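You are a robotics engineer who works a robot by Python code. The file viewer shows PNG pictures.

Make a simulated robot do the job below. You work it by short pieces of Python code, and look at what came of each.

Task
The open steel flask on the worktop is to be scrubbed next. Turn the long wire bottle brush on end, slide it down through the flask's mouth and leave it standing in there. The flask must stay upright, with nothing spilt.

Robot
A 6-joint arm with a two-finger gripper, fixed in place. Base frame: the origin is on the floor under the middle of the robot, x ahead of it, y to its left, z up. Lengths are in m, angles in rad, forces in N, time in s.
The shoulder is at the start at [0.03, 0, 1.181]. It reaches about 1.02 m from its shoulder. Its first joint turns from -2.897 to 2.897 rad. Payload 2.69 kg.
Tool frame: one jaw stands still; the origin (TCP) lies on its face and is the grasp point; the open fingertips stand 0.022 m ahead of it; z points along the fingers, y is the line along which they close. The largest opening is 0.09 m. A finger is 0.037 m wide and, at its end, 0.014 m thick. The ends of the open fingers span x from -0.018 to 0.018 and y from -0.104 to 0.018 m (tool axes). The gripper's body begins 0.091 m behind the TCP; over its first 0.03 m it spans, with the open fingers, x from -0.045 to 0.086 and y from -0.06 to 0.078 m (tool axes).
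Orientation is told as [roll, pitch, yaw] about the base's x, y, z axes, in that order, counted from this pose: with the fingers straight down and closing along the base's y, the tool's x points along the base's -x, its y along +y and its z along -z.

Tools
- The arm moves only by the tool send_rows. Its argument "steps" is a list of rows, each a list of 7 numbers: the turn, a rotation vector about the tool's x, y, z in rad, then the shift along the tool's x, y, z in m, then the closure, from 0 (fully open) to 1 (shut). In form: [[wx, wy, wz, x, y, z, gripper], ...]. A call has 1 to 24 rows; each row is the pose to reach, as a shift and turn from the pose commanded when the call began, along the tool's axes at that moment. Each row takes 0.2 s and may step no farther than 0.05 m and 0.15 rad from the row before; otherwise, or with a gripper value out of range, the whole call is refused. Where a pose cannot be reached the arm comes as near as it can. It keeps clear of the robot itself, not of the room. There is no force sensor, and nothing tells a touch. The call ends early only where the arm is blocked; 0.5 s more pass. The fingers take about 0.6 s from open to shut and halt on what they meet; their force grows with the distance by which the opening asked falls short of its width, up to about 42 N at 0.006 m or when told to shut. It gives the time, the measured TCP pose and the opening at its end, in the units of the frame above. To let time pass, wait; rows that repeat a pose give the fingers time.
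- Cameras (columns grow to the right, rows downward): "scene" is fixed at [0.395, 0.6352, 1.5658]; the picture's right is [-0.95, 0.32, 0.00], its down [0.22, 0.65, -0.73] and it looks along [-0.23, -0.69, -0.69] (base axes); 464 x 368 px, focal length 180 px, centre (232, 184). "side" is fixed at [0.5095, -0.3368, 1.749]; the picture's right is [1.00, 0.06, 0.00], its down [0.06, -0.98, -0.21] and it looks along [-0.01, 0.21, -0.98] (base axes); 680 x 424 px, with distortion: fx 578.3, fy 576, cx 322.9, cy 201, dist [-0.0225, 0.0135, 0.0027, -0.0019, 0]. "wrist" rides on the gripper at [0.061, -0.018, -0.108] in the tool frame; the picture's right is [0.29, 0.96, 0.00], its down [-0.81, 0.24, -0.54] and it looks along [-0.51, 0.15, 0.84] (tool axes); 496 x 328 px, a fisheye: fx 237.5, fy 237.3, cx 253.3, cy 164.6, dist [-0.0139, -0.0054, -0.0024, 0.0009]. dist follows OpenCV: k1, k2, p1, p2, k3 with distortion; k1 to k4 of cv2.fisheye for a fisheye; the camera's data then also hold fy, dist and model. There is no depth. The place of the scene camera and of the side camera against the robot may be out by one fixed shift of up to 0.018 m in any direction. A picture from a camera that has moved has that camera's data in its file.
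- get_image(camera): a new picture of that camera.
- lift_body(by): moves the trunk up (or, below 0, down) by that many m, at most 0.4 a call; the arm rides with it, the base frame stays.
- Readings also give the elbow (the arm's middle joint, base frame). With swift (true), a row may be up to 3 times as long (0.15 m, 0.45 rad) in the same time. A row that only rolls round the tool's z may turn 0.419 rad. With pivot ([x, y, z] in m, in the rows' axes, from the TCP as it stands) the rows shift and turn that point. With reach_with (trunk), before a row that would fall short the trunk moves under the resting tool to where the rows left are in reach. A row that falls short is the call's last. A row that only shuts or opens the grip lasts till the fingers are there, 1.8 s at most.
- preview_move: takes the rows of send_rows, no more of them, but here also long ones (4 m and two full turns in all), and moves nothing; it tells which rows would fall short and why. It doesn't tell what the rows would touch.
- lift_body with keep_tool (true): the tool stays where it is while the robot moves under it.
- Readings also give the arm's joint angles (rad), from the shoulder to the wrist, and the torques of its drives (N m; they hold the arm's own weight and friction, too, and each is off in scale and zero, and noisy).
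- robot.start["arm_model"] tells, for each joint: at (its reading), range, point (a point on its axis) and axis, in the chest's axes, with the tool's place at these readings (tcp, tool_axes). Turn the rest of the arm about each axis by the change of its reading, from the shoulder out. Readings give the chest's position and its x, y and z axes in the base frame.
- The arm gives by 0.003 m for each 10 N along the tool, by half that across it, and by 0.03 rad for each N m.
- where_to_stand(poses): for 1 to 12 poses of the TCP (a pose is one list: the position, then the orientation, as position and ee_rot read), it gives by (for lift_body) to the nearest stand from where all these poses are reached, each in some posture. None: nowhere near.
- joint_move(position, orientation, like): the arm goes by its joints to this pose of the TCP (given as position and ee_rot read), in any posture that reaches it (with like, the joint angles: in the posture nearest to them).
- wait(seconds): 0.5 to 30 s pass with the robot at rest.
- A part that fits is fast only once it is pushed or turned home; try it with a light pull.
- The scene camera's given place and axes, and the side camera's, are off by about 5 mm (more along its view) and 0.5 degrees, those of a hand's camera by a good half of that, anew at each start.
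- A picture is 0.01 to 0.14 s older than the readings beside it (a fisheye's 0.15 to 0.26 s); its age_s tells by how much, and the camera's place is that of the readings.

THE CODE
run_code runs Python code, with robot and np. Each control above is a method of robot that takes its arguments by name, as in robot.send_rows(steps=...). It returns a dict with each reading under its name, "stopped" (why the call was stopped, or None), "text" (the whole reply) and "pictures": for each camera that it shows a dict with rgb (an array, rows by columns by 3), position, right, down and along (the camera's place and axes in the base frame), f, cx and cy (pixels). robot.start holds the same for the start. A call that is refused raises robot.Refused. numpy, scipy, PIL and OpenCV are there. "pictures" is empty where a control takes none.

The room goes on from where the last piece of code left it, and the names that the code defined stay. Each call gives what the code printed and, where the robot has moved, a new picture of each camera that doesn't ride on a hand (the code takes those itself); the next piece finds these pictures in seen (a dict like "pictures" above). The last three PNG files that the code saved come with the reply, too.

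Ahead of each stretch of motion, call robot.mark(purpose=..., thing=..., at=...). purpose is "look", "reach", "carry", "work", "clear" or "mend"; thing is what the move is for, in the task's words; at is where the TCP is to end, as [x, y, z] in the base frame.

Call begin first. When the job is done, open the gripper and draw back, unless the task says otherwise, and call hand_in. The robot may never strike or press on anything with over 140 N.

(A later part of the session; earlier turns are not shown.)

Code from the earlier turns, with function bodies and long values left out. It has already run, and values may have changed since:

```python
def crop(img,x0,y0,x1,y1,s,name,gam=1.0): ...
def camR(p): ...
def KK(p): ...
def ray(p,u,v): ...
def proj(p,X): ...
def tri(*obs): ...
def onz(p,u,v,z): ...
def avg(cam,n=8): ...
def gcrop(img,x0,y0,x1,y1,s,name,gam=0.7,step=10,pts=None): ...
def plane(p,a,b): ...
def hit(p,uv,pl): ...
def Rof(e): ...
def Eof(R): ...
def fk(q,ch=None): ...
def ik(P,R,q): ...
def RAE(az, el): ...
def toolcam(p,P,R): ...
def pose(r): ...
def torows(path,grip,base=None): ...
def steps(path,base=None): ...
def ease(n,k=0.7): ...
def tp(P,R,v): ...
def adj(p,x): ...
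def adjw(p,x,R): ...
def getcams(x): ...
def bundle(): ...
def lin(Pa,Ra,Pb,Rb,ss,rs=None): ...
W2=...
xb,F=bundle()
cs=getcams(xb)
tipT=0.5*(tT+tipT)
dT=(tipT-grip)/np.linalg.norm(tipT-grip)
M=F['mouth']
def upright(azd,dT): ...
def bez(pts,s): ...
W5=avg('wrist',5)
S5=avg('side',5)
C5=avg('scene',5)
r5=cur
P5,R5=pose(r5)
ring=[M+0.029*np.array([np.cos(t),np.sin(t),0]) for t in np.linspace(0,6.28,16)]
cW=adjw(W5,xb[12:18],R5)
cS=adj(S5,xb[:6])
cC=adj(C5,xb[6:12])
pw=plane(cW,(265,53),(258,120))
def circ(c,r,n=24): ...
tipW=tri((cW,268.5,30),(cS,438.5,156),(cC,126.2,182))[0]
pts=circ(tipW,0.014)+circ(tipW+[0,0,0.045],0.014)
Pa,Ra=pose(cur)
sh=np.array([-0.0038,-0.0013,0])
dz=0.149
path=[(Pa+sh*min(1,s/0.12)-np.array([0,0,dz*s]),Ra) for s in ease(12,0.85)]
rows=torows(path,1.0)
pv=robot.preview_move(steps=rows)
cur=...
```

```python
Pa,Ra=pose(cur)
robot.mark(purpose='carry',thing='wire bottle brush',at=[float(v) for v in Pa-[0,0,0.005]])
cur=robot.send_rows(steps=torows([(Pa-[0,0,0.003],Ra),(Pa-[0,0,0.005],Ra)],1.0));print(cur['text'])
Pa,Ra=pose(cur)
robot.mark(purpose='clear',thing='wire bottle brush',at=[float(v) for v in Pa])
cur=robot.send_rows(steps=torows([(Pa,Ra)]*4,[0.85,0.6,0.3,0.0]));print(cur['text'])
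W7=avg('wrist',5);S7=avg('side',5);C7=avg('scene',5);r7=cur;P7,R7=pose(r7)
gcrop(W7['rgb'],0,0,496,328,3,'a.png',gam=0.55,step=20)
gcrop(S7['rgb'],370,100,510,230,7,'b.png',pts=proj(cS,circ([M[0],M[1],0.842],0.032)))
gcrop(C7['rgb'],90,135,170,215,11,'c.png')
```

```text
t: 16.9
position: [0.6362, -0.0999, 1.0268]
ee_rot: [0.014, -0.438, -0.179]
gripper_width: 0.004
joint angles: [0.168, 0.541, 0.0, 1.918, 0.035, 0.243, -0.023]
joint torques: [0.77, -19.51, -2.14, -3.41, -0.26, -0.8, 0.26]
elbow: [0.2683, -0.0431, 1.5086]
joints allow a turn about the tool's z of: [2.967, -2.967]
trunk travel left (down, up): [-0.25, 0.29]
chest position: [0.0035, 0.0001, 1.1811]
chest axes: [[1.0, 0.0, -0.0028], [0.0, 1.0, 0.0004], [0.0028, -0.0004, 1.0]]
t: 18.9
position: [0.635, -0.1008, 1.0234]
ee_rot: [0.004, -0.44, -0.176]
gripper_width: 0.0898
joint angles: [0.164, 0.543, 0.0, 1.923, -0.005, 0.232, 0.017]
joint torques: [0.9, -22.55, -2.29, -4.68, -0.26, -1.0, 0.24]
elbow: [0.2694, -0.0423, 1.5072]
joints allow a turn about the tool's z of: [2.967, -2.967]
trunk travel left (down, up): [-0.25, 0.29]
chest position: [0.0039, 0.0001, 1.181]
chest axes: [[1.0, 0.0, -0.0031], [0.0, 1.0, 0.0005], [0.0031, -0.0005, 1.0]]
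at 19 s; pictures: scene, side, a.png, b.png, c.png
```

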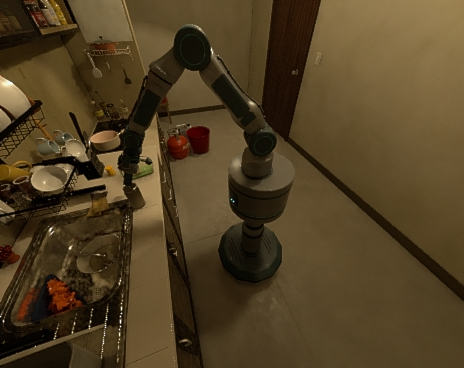

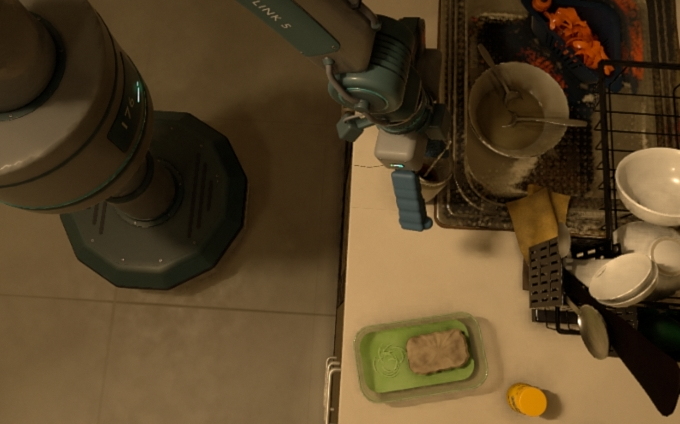

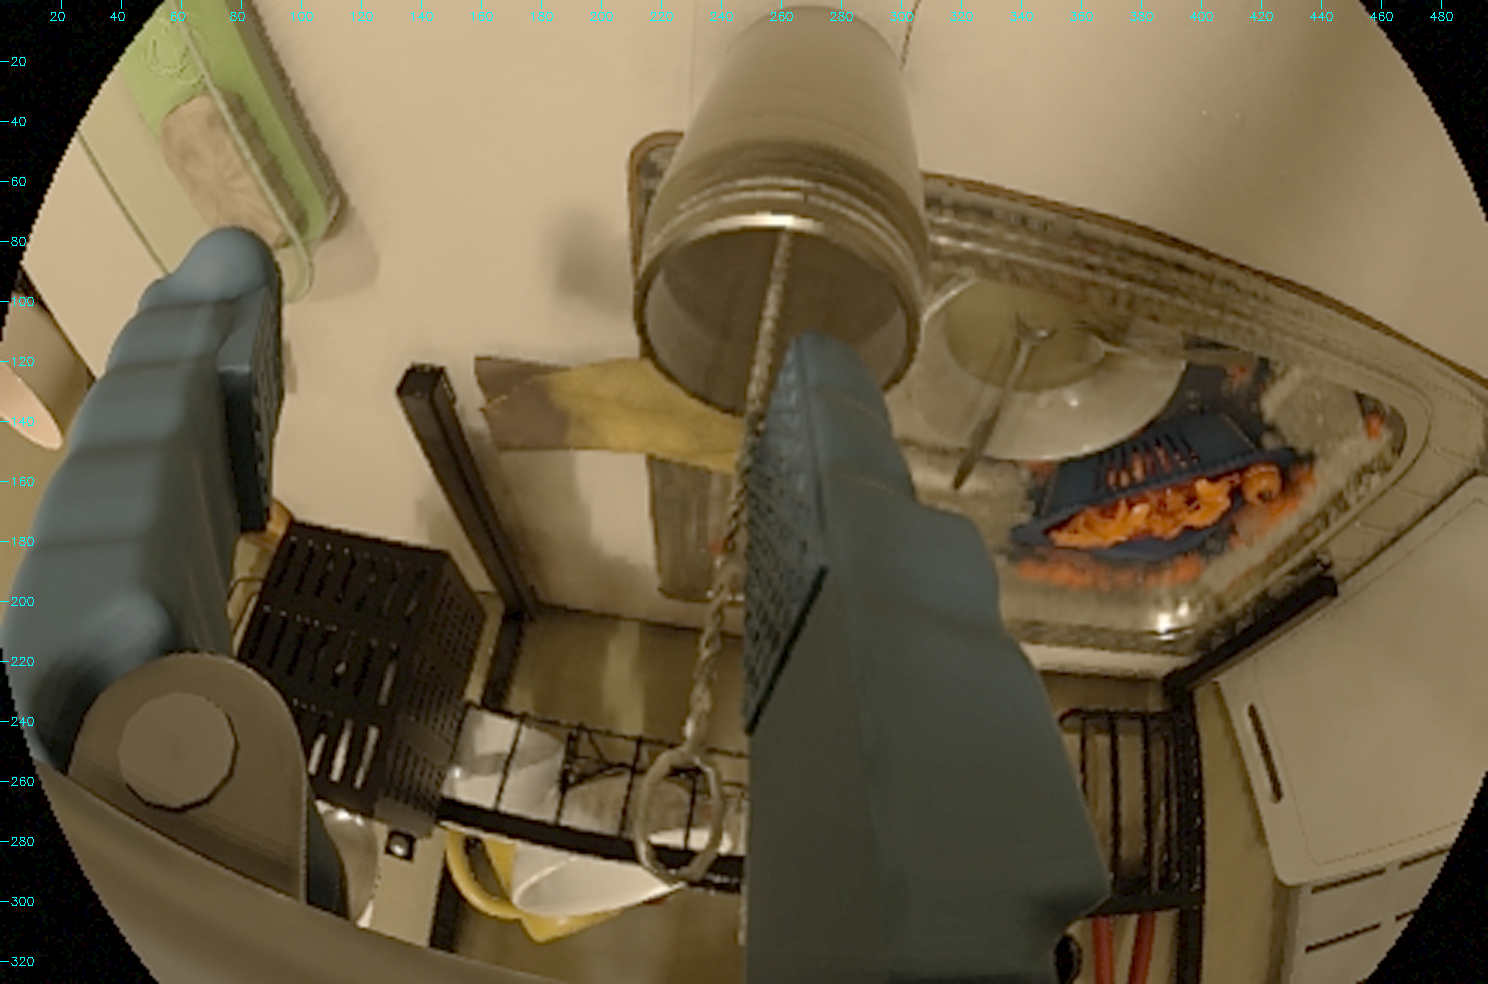

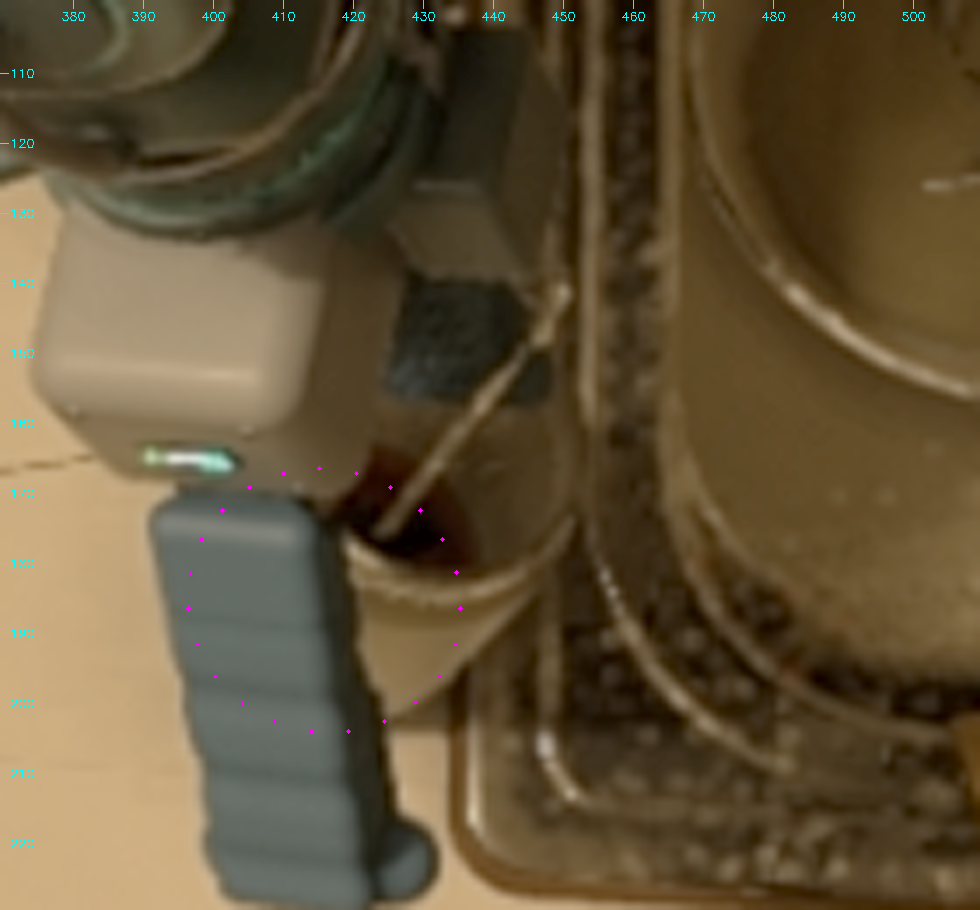

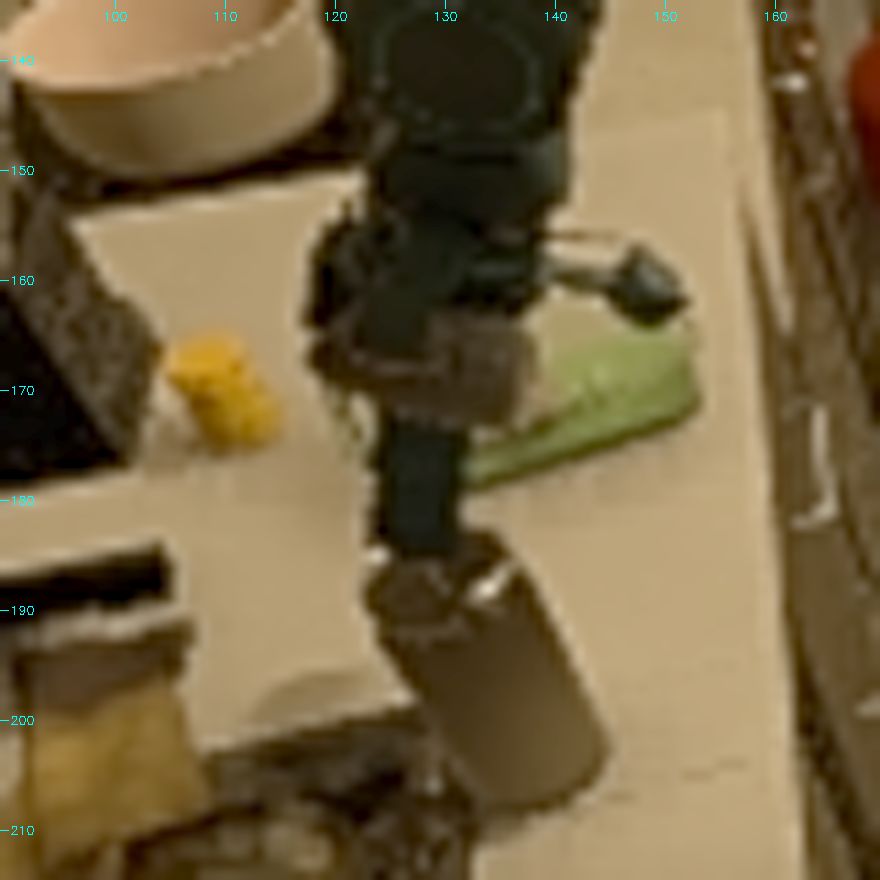

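```python
Pa,Ra=pose(cur)
y=Ra[:,1];z=Ra[:,2]
ctrl=[Pa,Pa+y*0.03-z*0.015,Pa+y*0.03-z*0.08+[-0.02,0,0],Pa+y*0.03-z*0.16+[-0.05,0,0]]
path=[(bez(ctrl,s),Ra) for s in ease(9,0.7)]
for p,r in path: print(p,Ra.T@(p-Pa))
rows=torows(path,0.0);pv=robot.preview_move(steps=rows);print(pv['text'])
if 'every row' in pv['text']:
    robot.mark(purpose='clear',thing='wire bottle brush',at=[float(v) for v in path[-1][0]])
    cur=robot.send_rows(steps=rows);print(cur['text'])
    W8=avg('wrist',5);S8=avg('side',5);C8=avg('scene',5)
    gcrop(W8['rgb'],0,0,496,328,3,'a.png',gam=0.55,step=20)
    gcrop(S8['rgb'],370,100,510,230,7,'b.png',pts=proj(cS,circ([M[0],M[1],0.842],0.032)))
    gcrop(C8['rgb'],90,135,170,215,11,'c.png')
```

```text
[ 0.6344 -0.0958  1.0262] [ 0.0002  0.0048 -0.0031]
[ 0.6313 -0.0883  1.0329] [ 0.0013  0.0117 -0.011 ]
[ 0.6238 -0.0805  1.045 ] [ 0.004   0.0181 -0.0257]
[ 0.6108 -0.0738  1.0629] [ 0.009   0.0226 -0.0478]
[ 0.593  -0.0687  1.0857] [ 0.016   0.0246 -0.0763]
[ 0.5722 -0.0651  1.1111] [ 0.0243  0.0246 -0.1082]
[ 0.5513 -0.0626  1.1357] [ 0.0328  0.0235 -0.1395]
[ 0.5338 -0.0609  1.156 ] [ 0.04    0.0222 -0.1653]
[ 0.523  -0.06    1.1683] [ 0.0445  0.0213 -0.181 ]
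every row is in reach
t: 21.8
position: [0.5246, -0.0614, 1.1674]
ee_rot: [0.004, -0.44, -0.176]
gripper_width: 0.0898
joint angles: [0.112, 0.082, 0.0, 2.147, -0.052, 0.473, 0.105]
joint torques: [1.34, -12.94, -2.27, -6.03, -0.22, -1.07, 0.18]
elbow: [0.1025, -0.0045, 1.5813]
joints allow a turn about the tool's z of: [2.793, -3.142]
trunk travel left (down, up): [-0.25, 0.29]
chest position: [0.0022, -0.0011, 1.1808]
chest axes: [[1.0, 0.0, -0.0021], [0.0, 1.0, 0.0002], [0.0021, -0.0002, 1.0]]
at 22 s; pictures: scene, side, a.png, b.png, c.png
```

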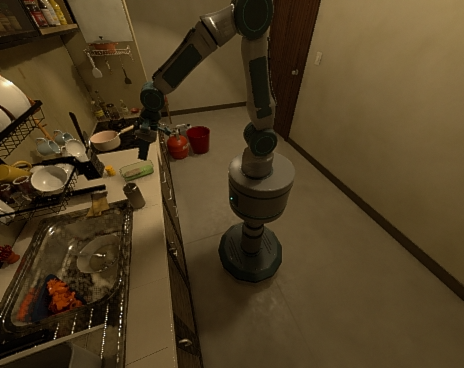

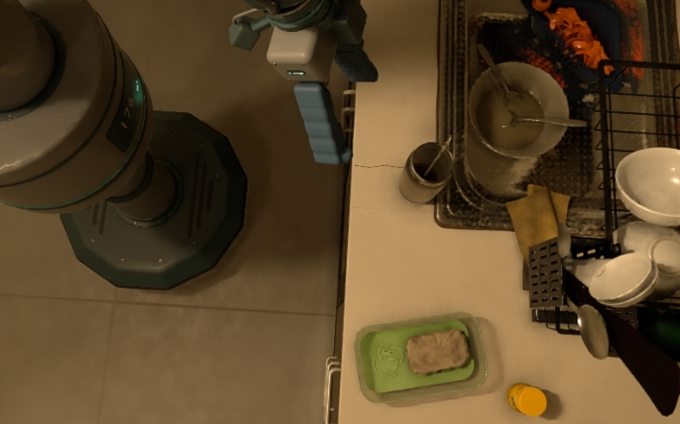

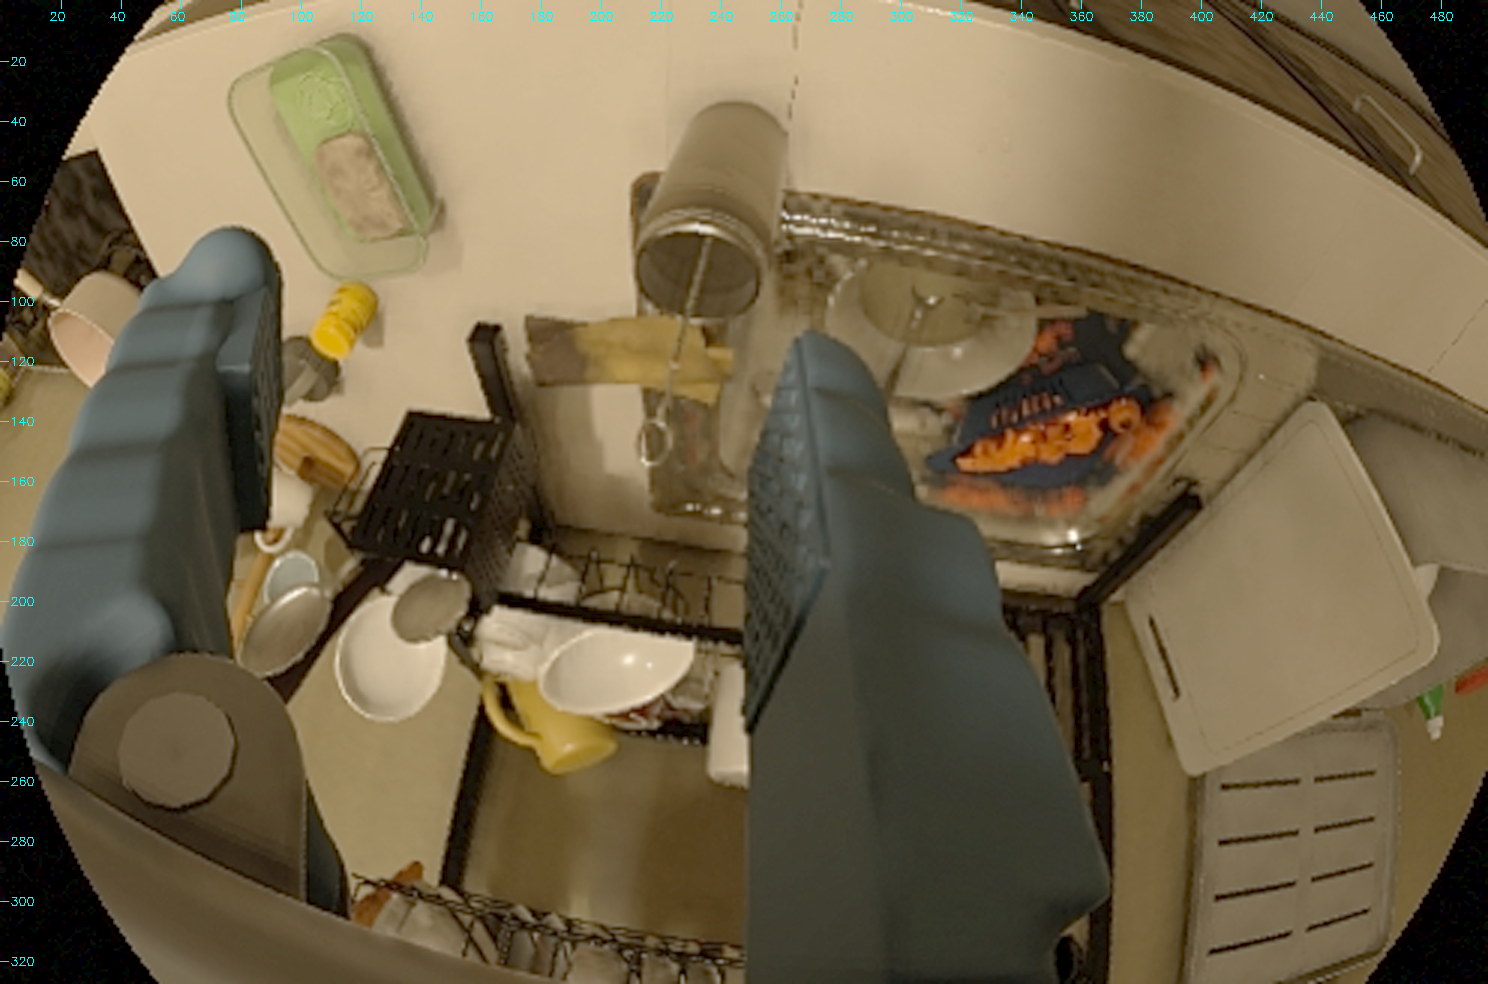

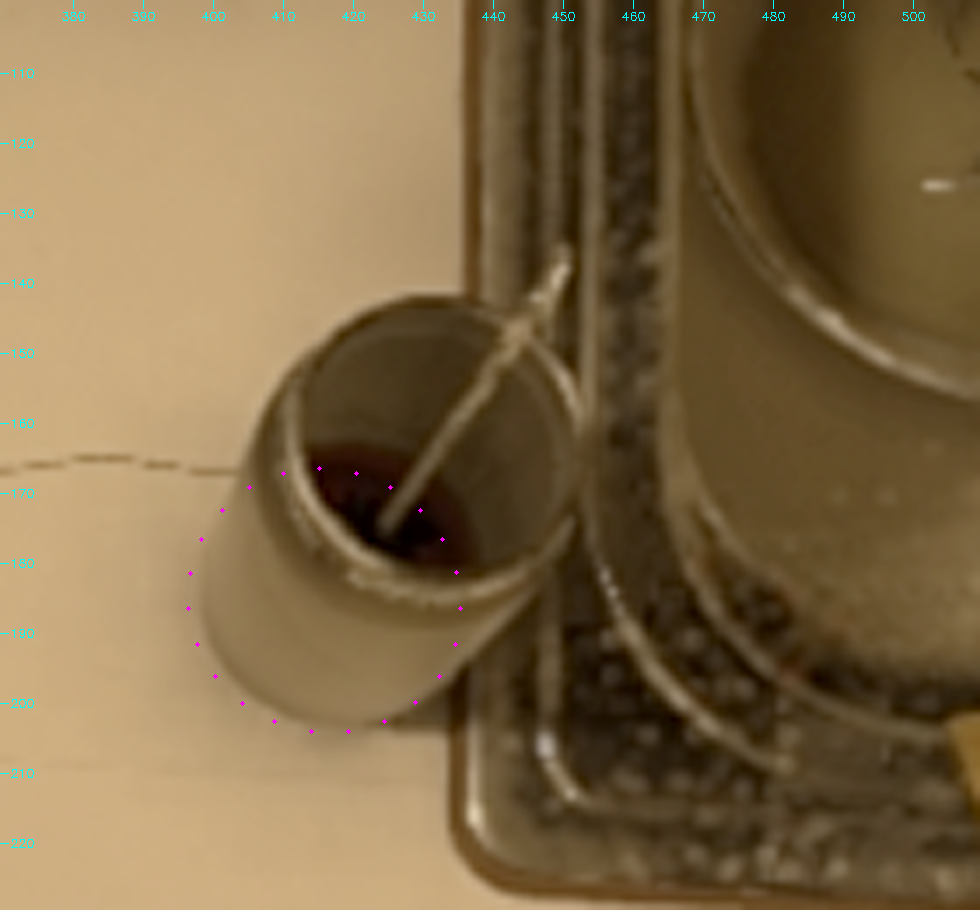

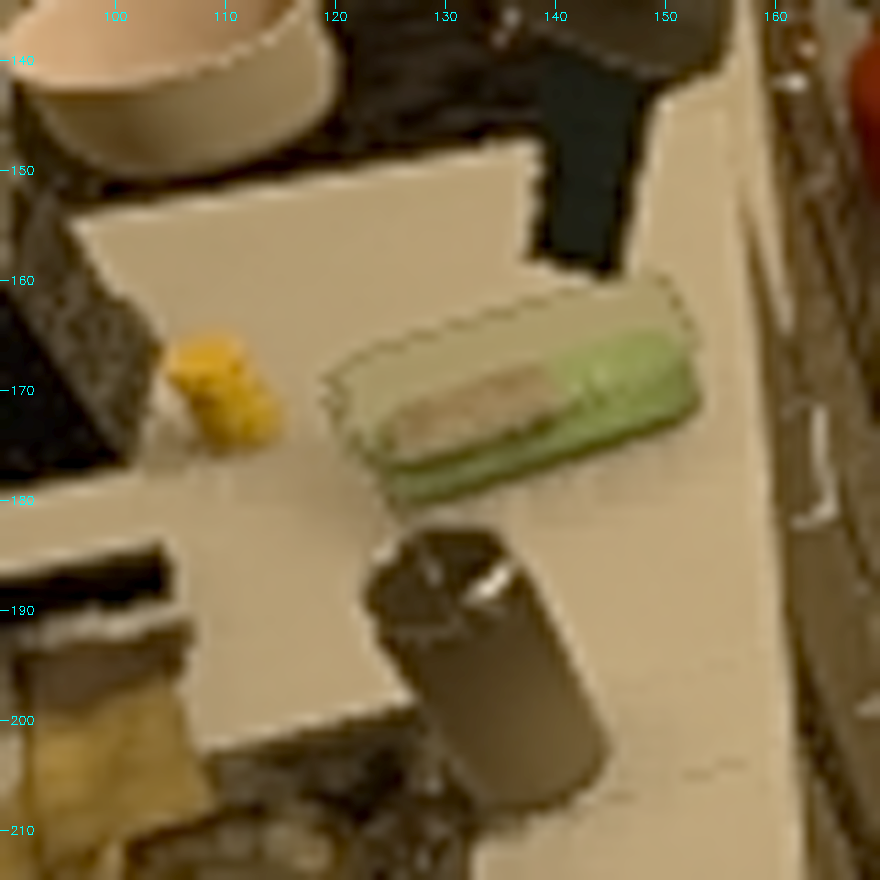

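Request:
hand_in()

```text
Handed in.
```

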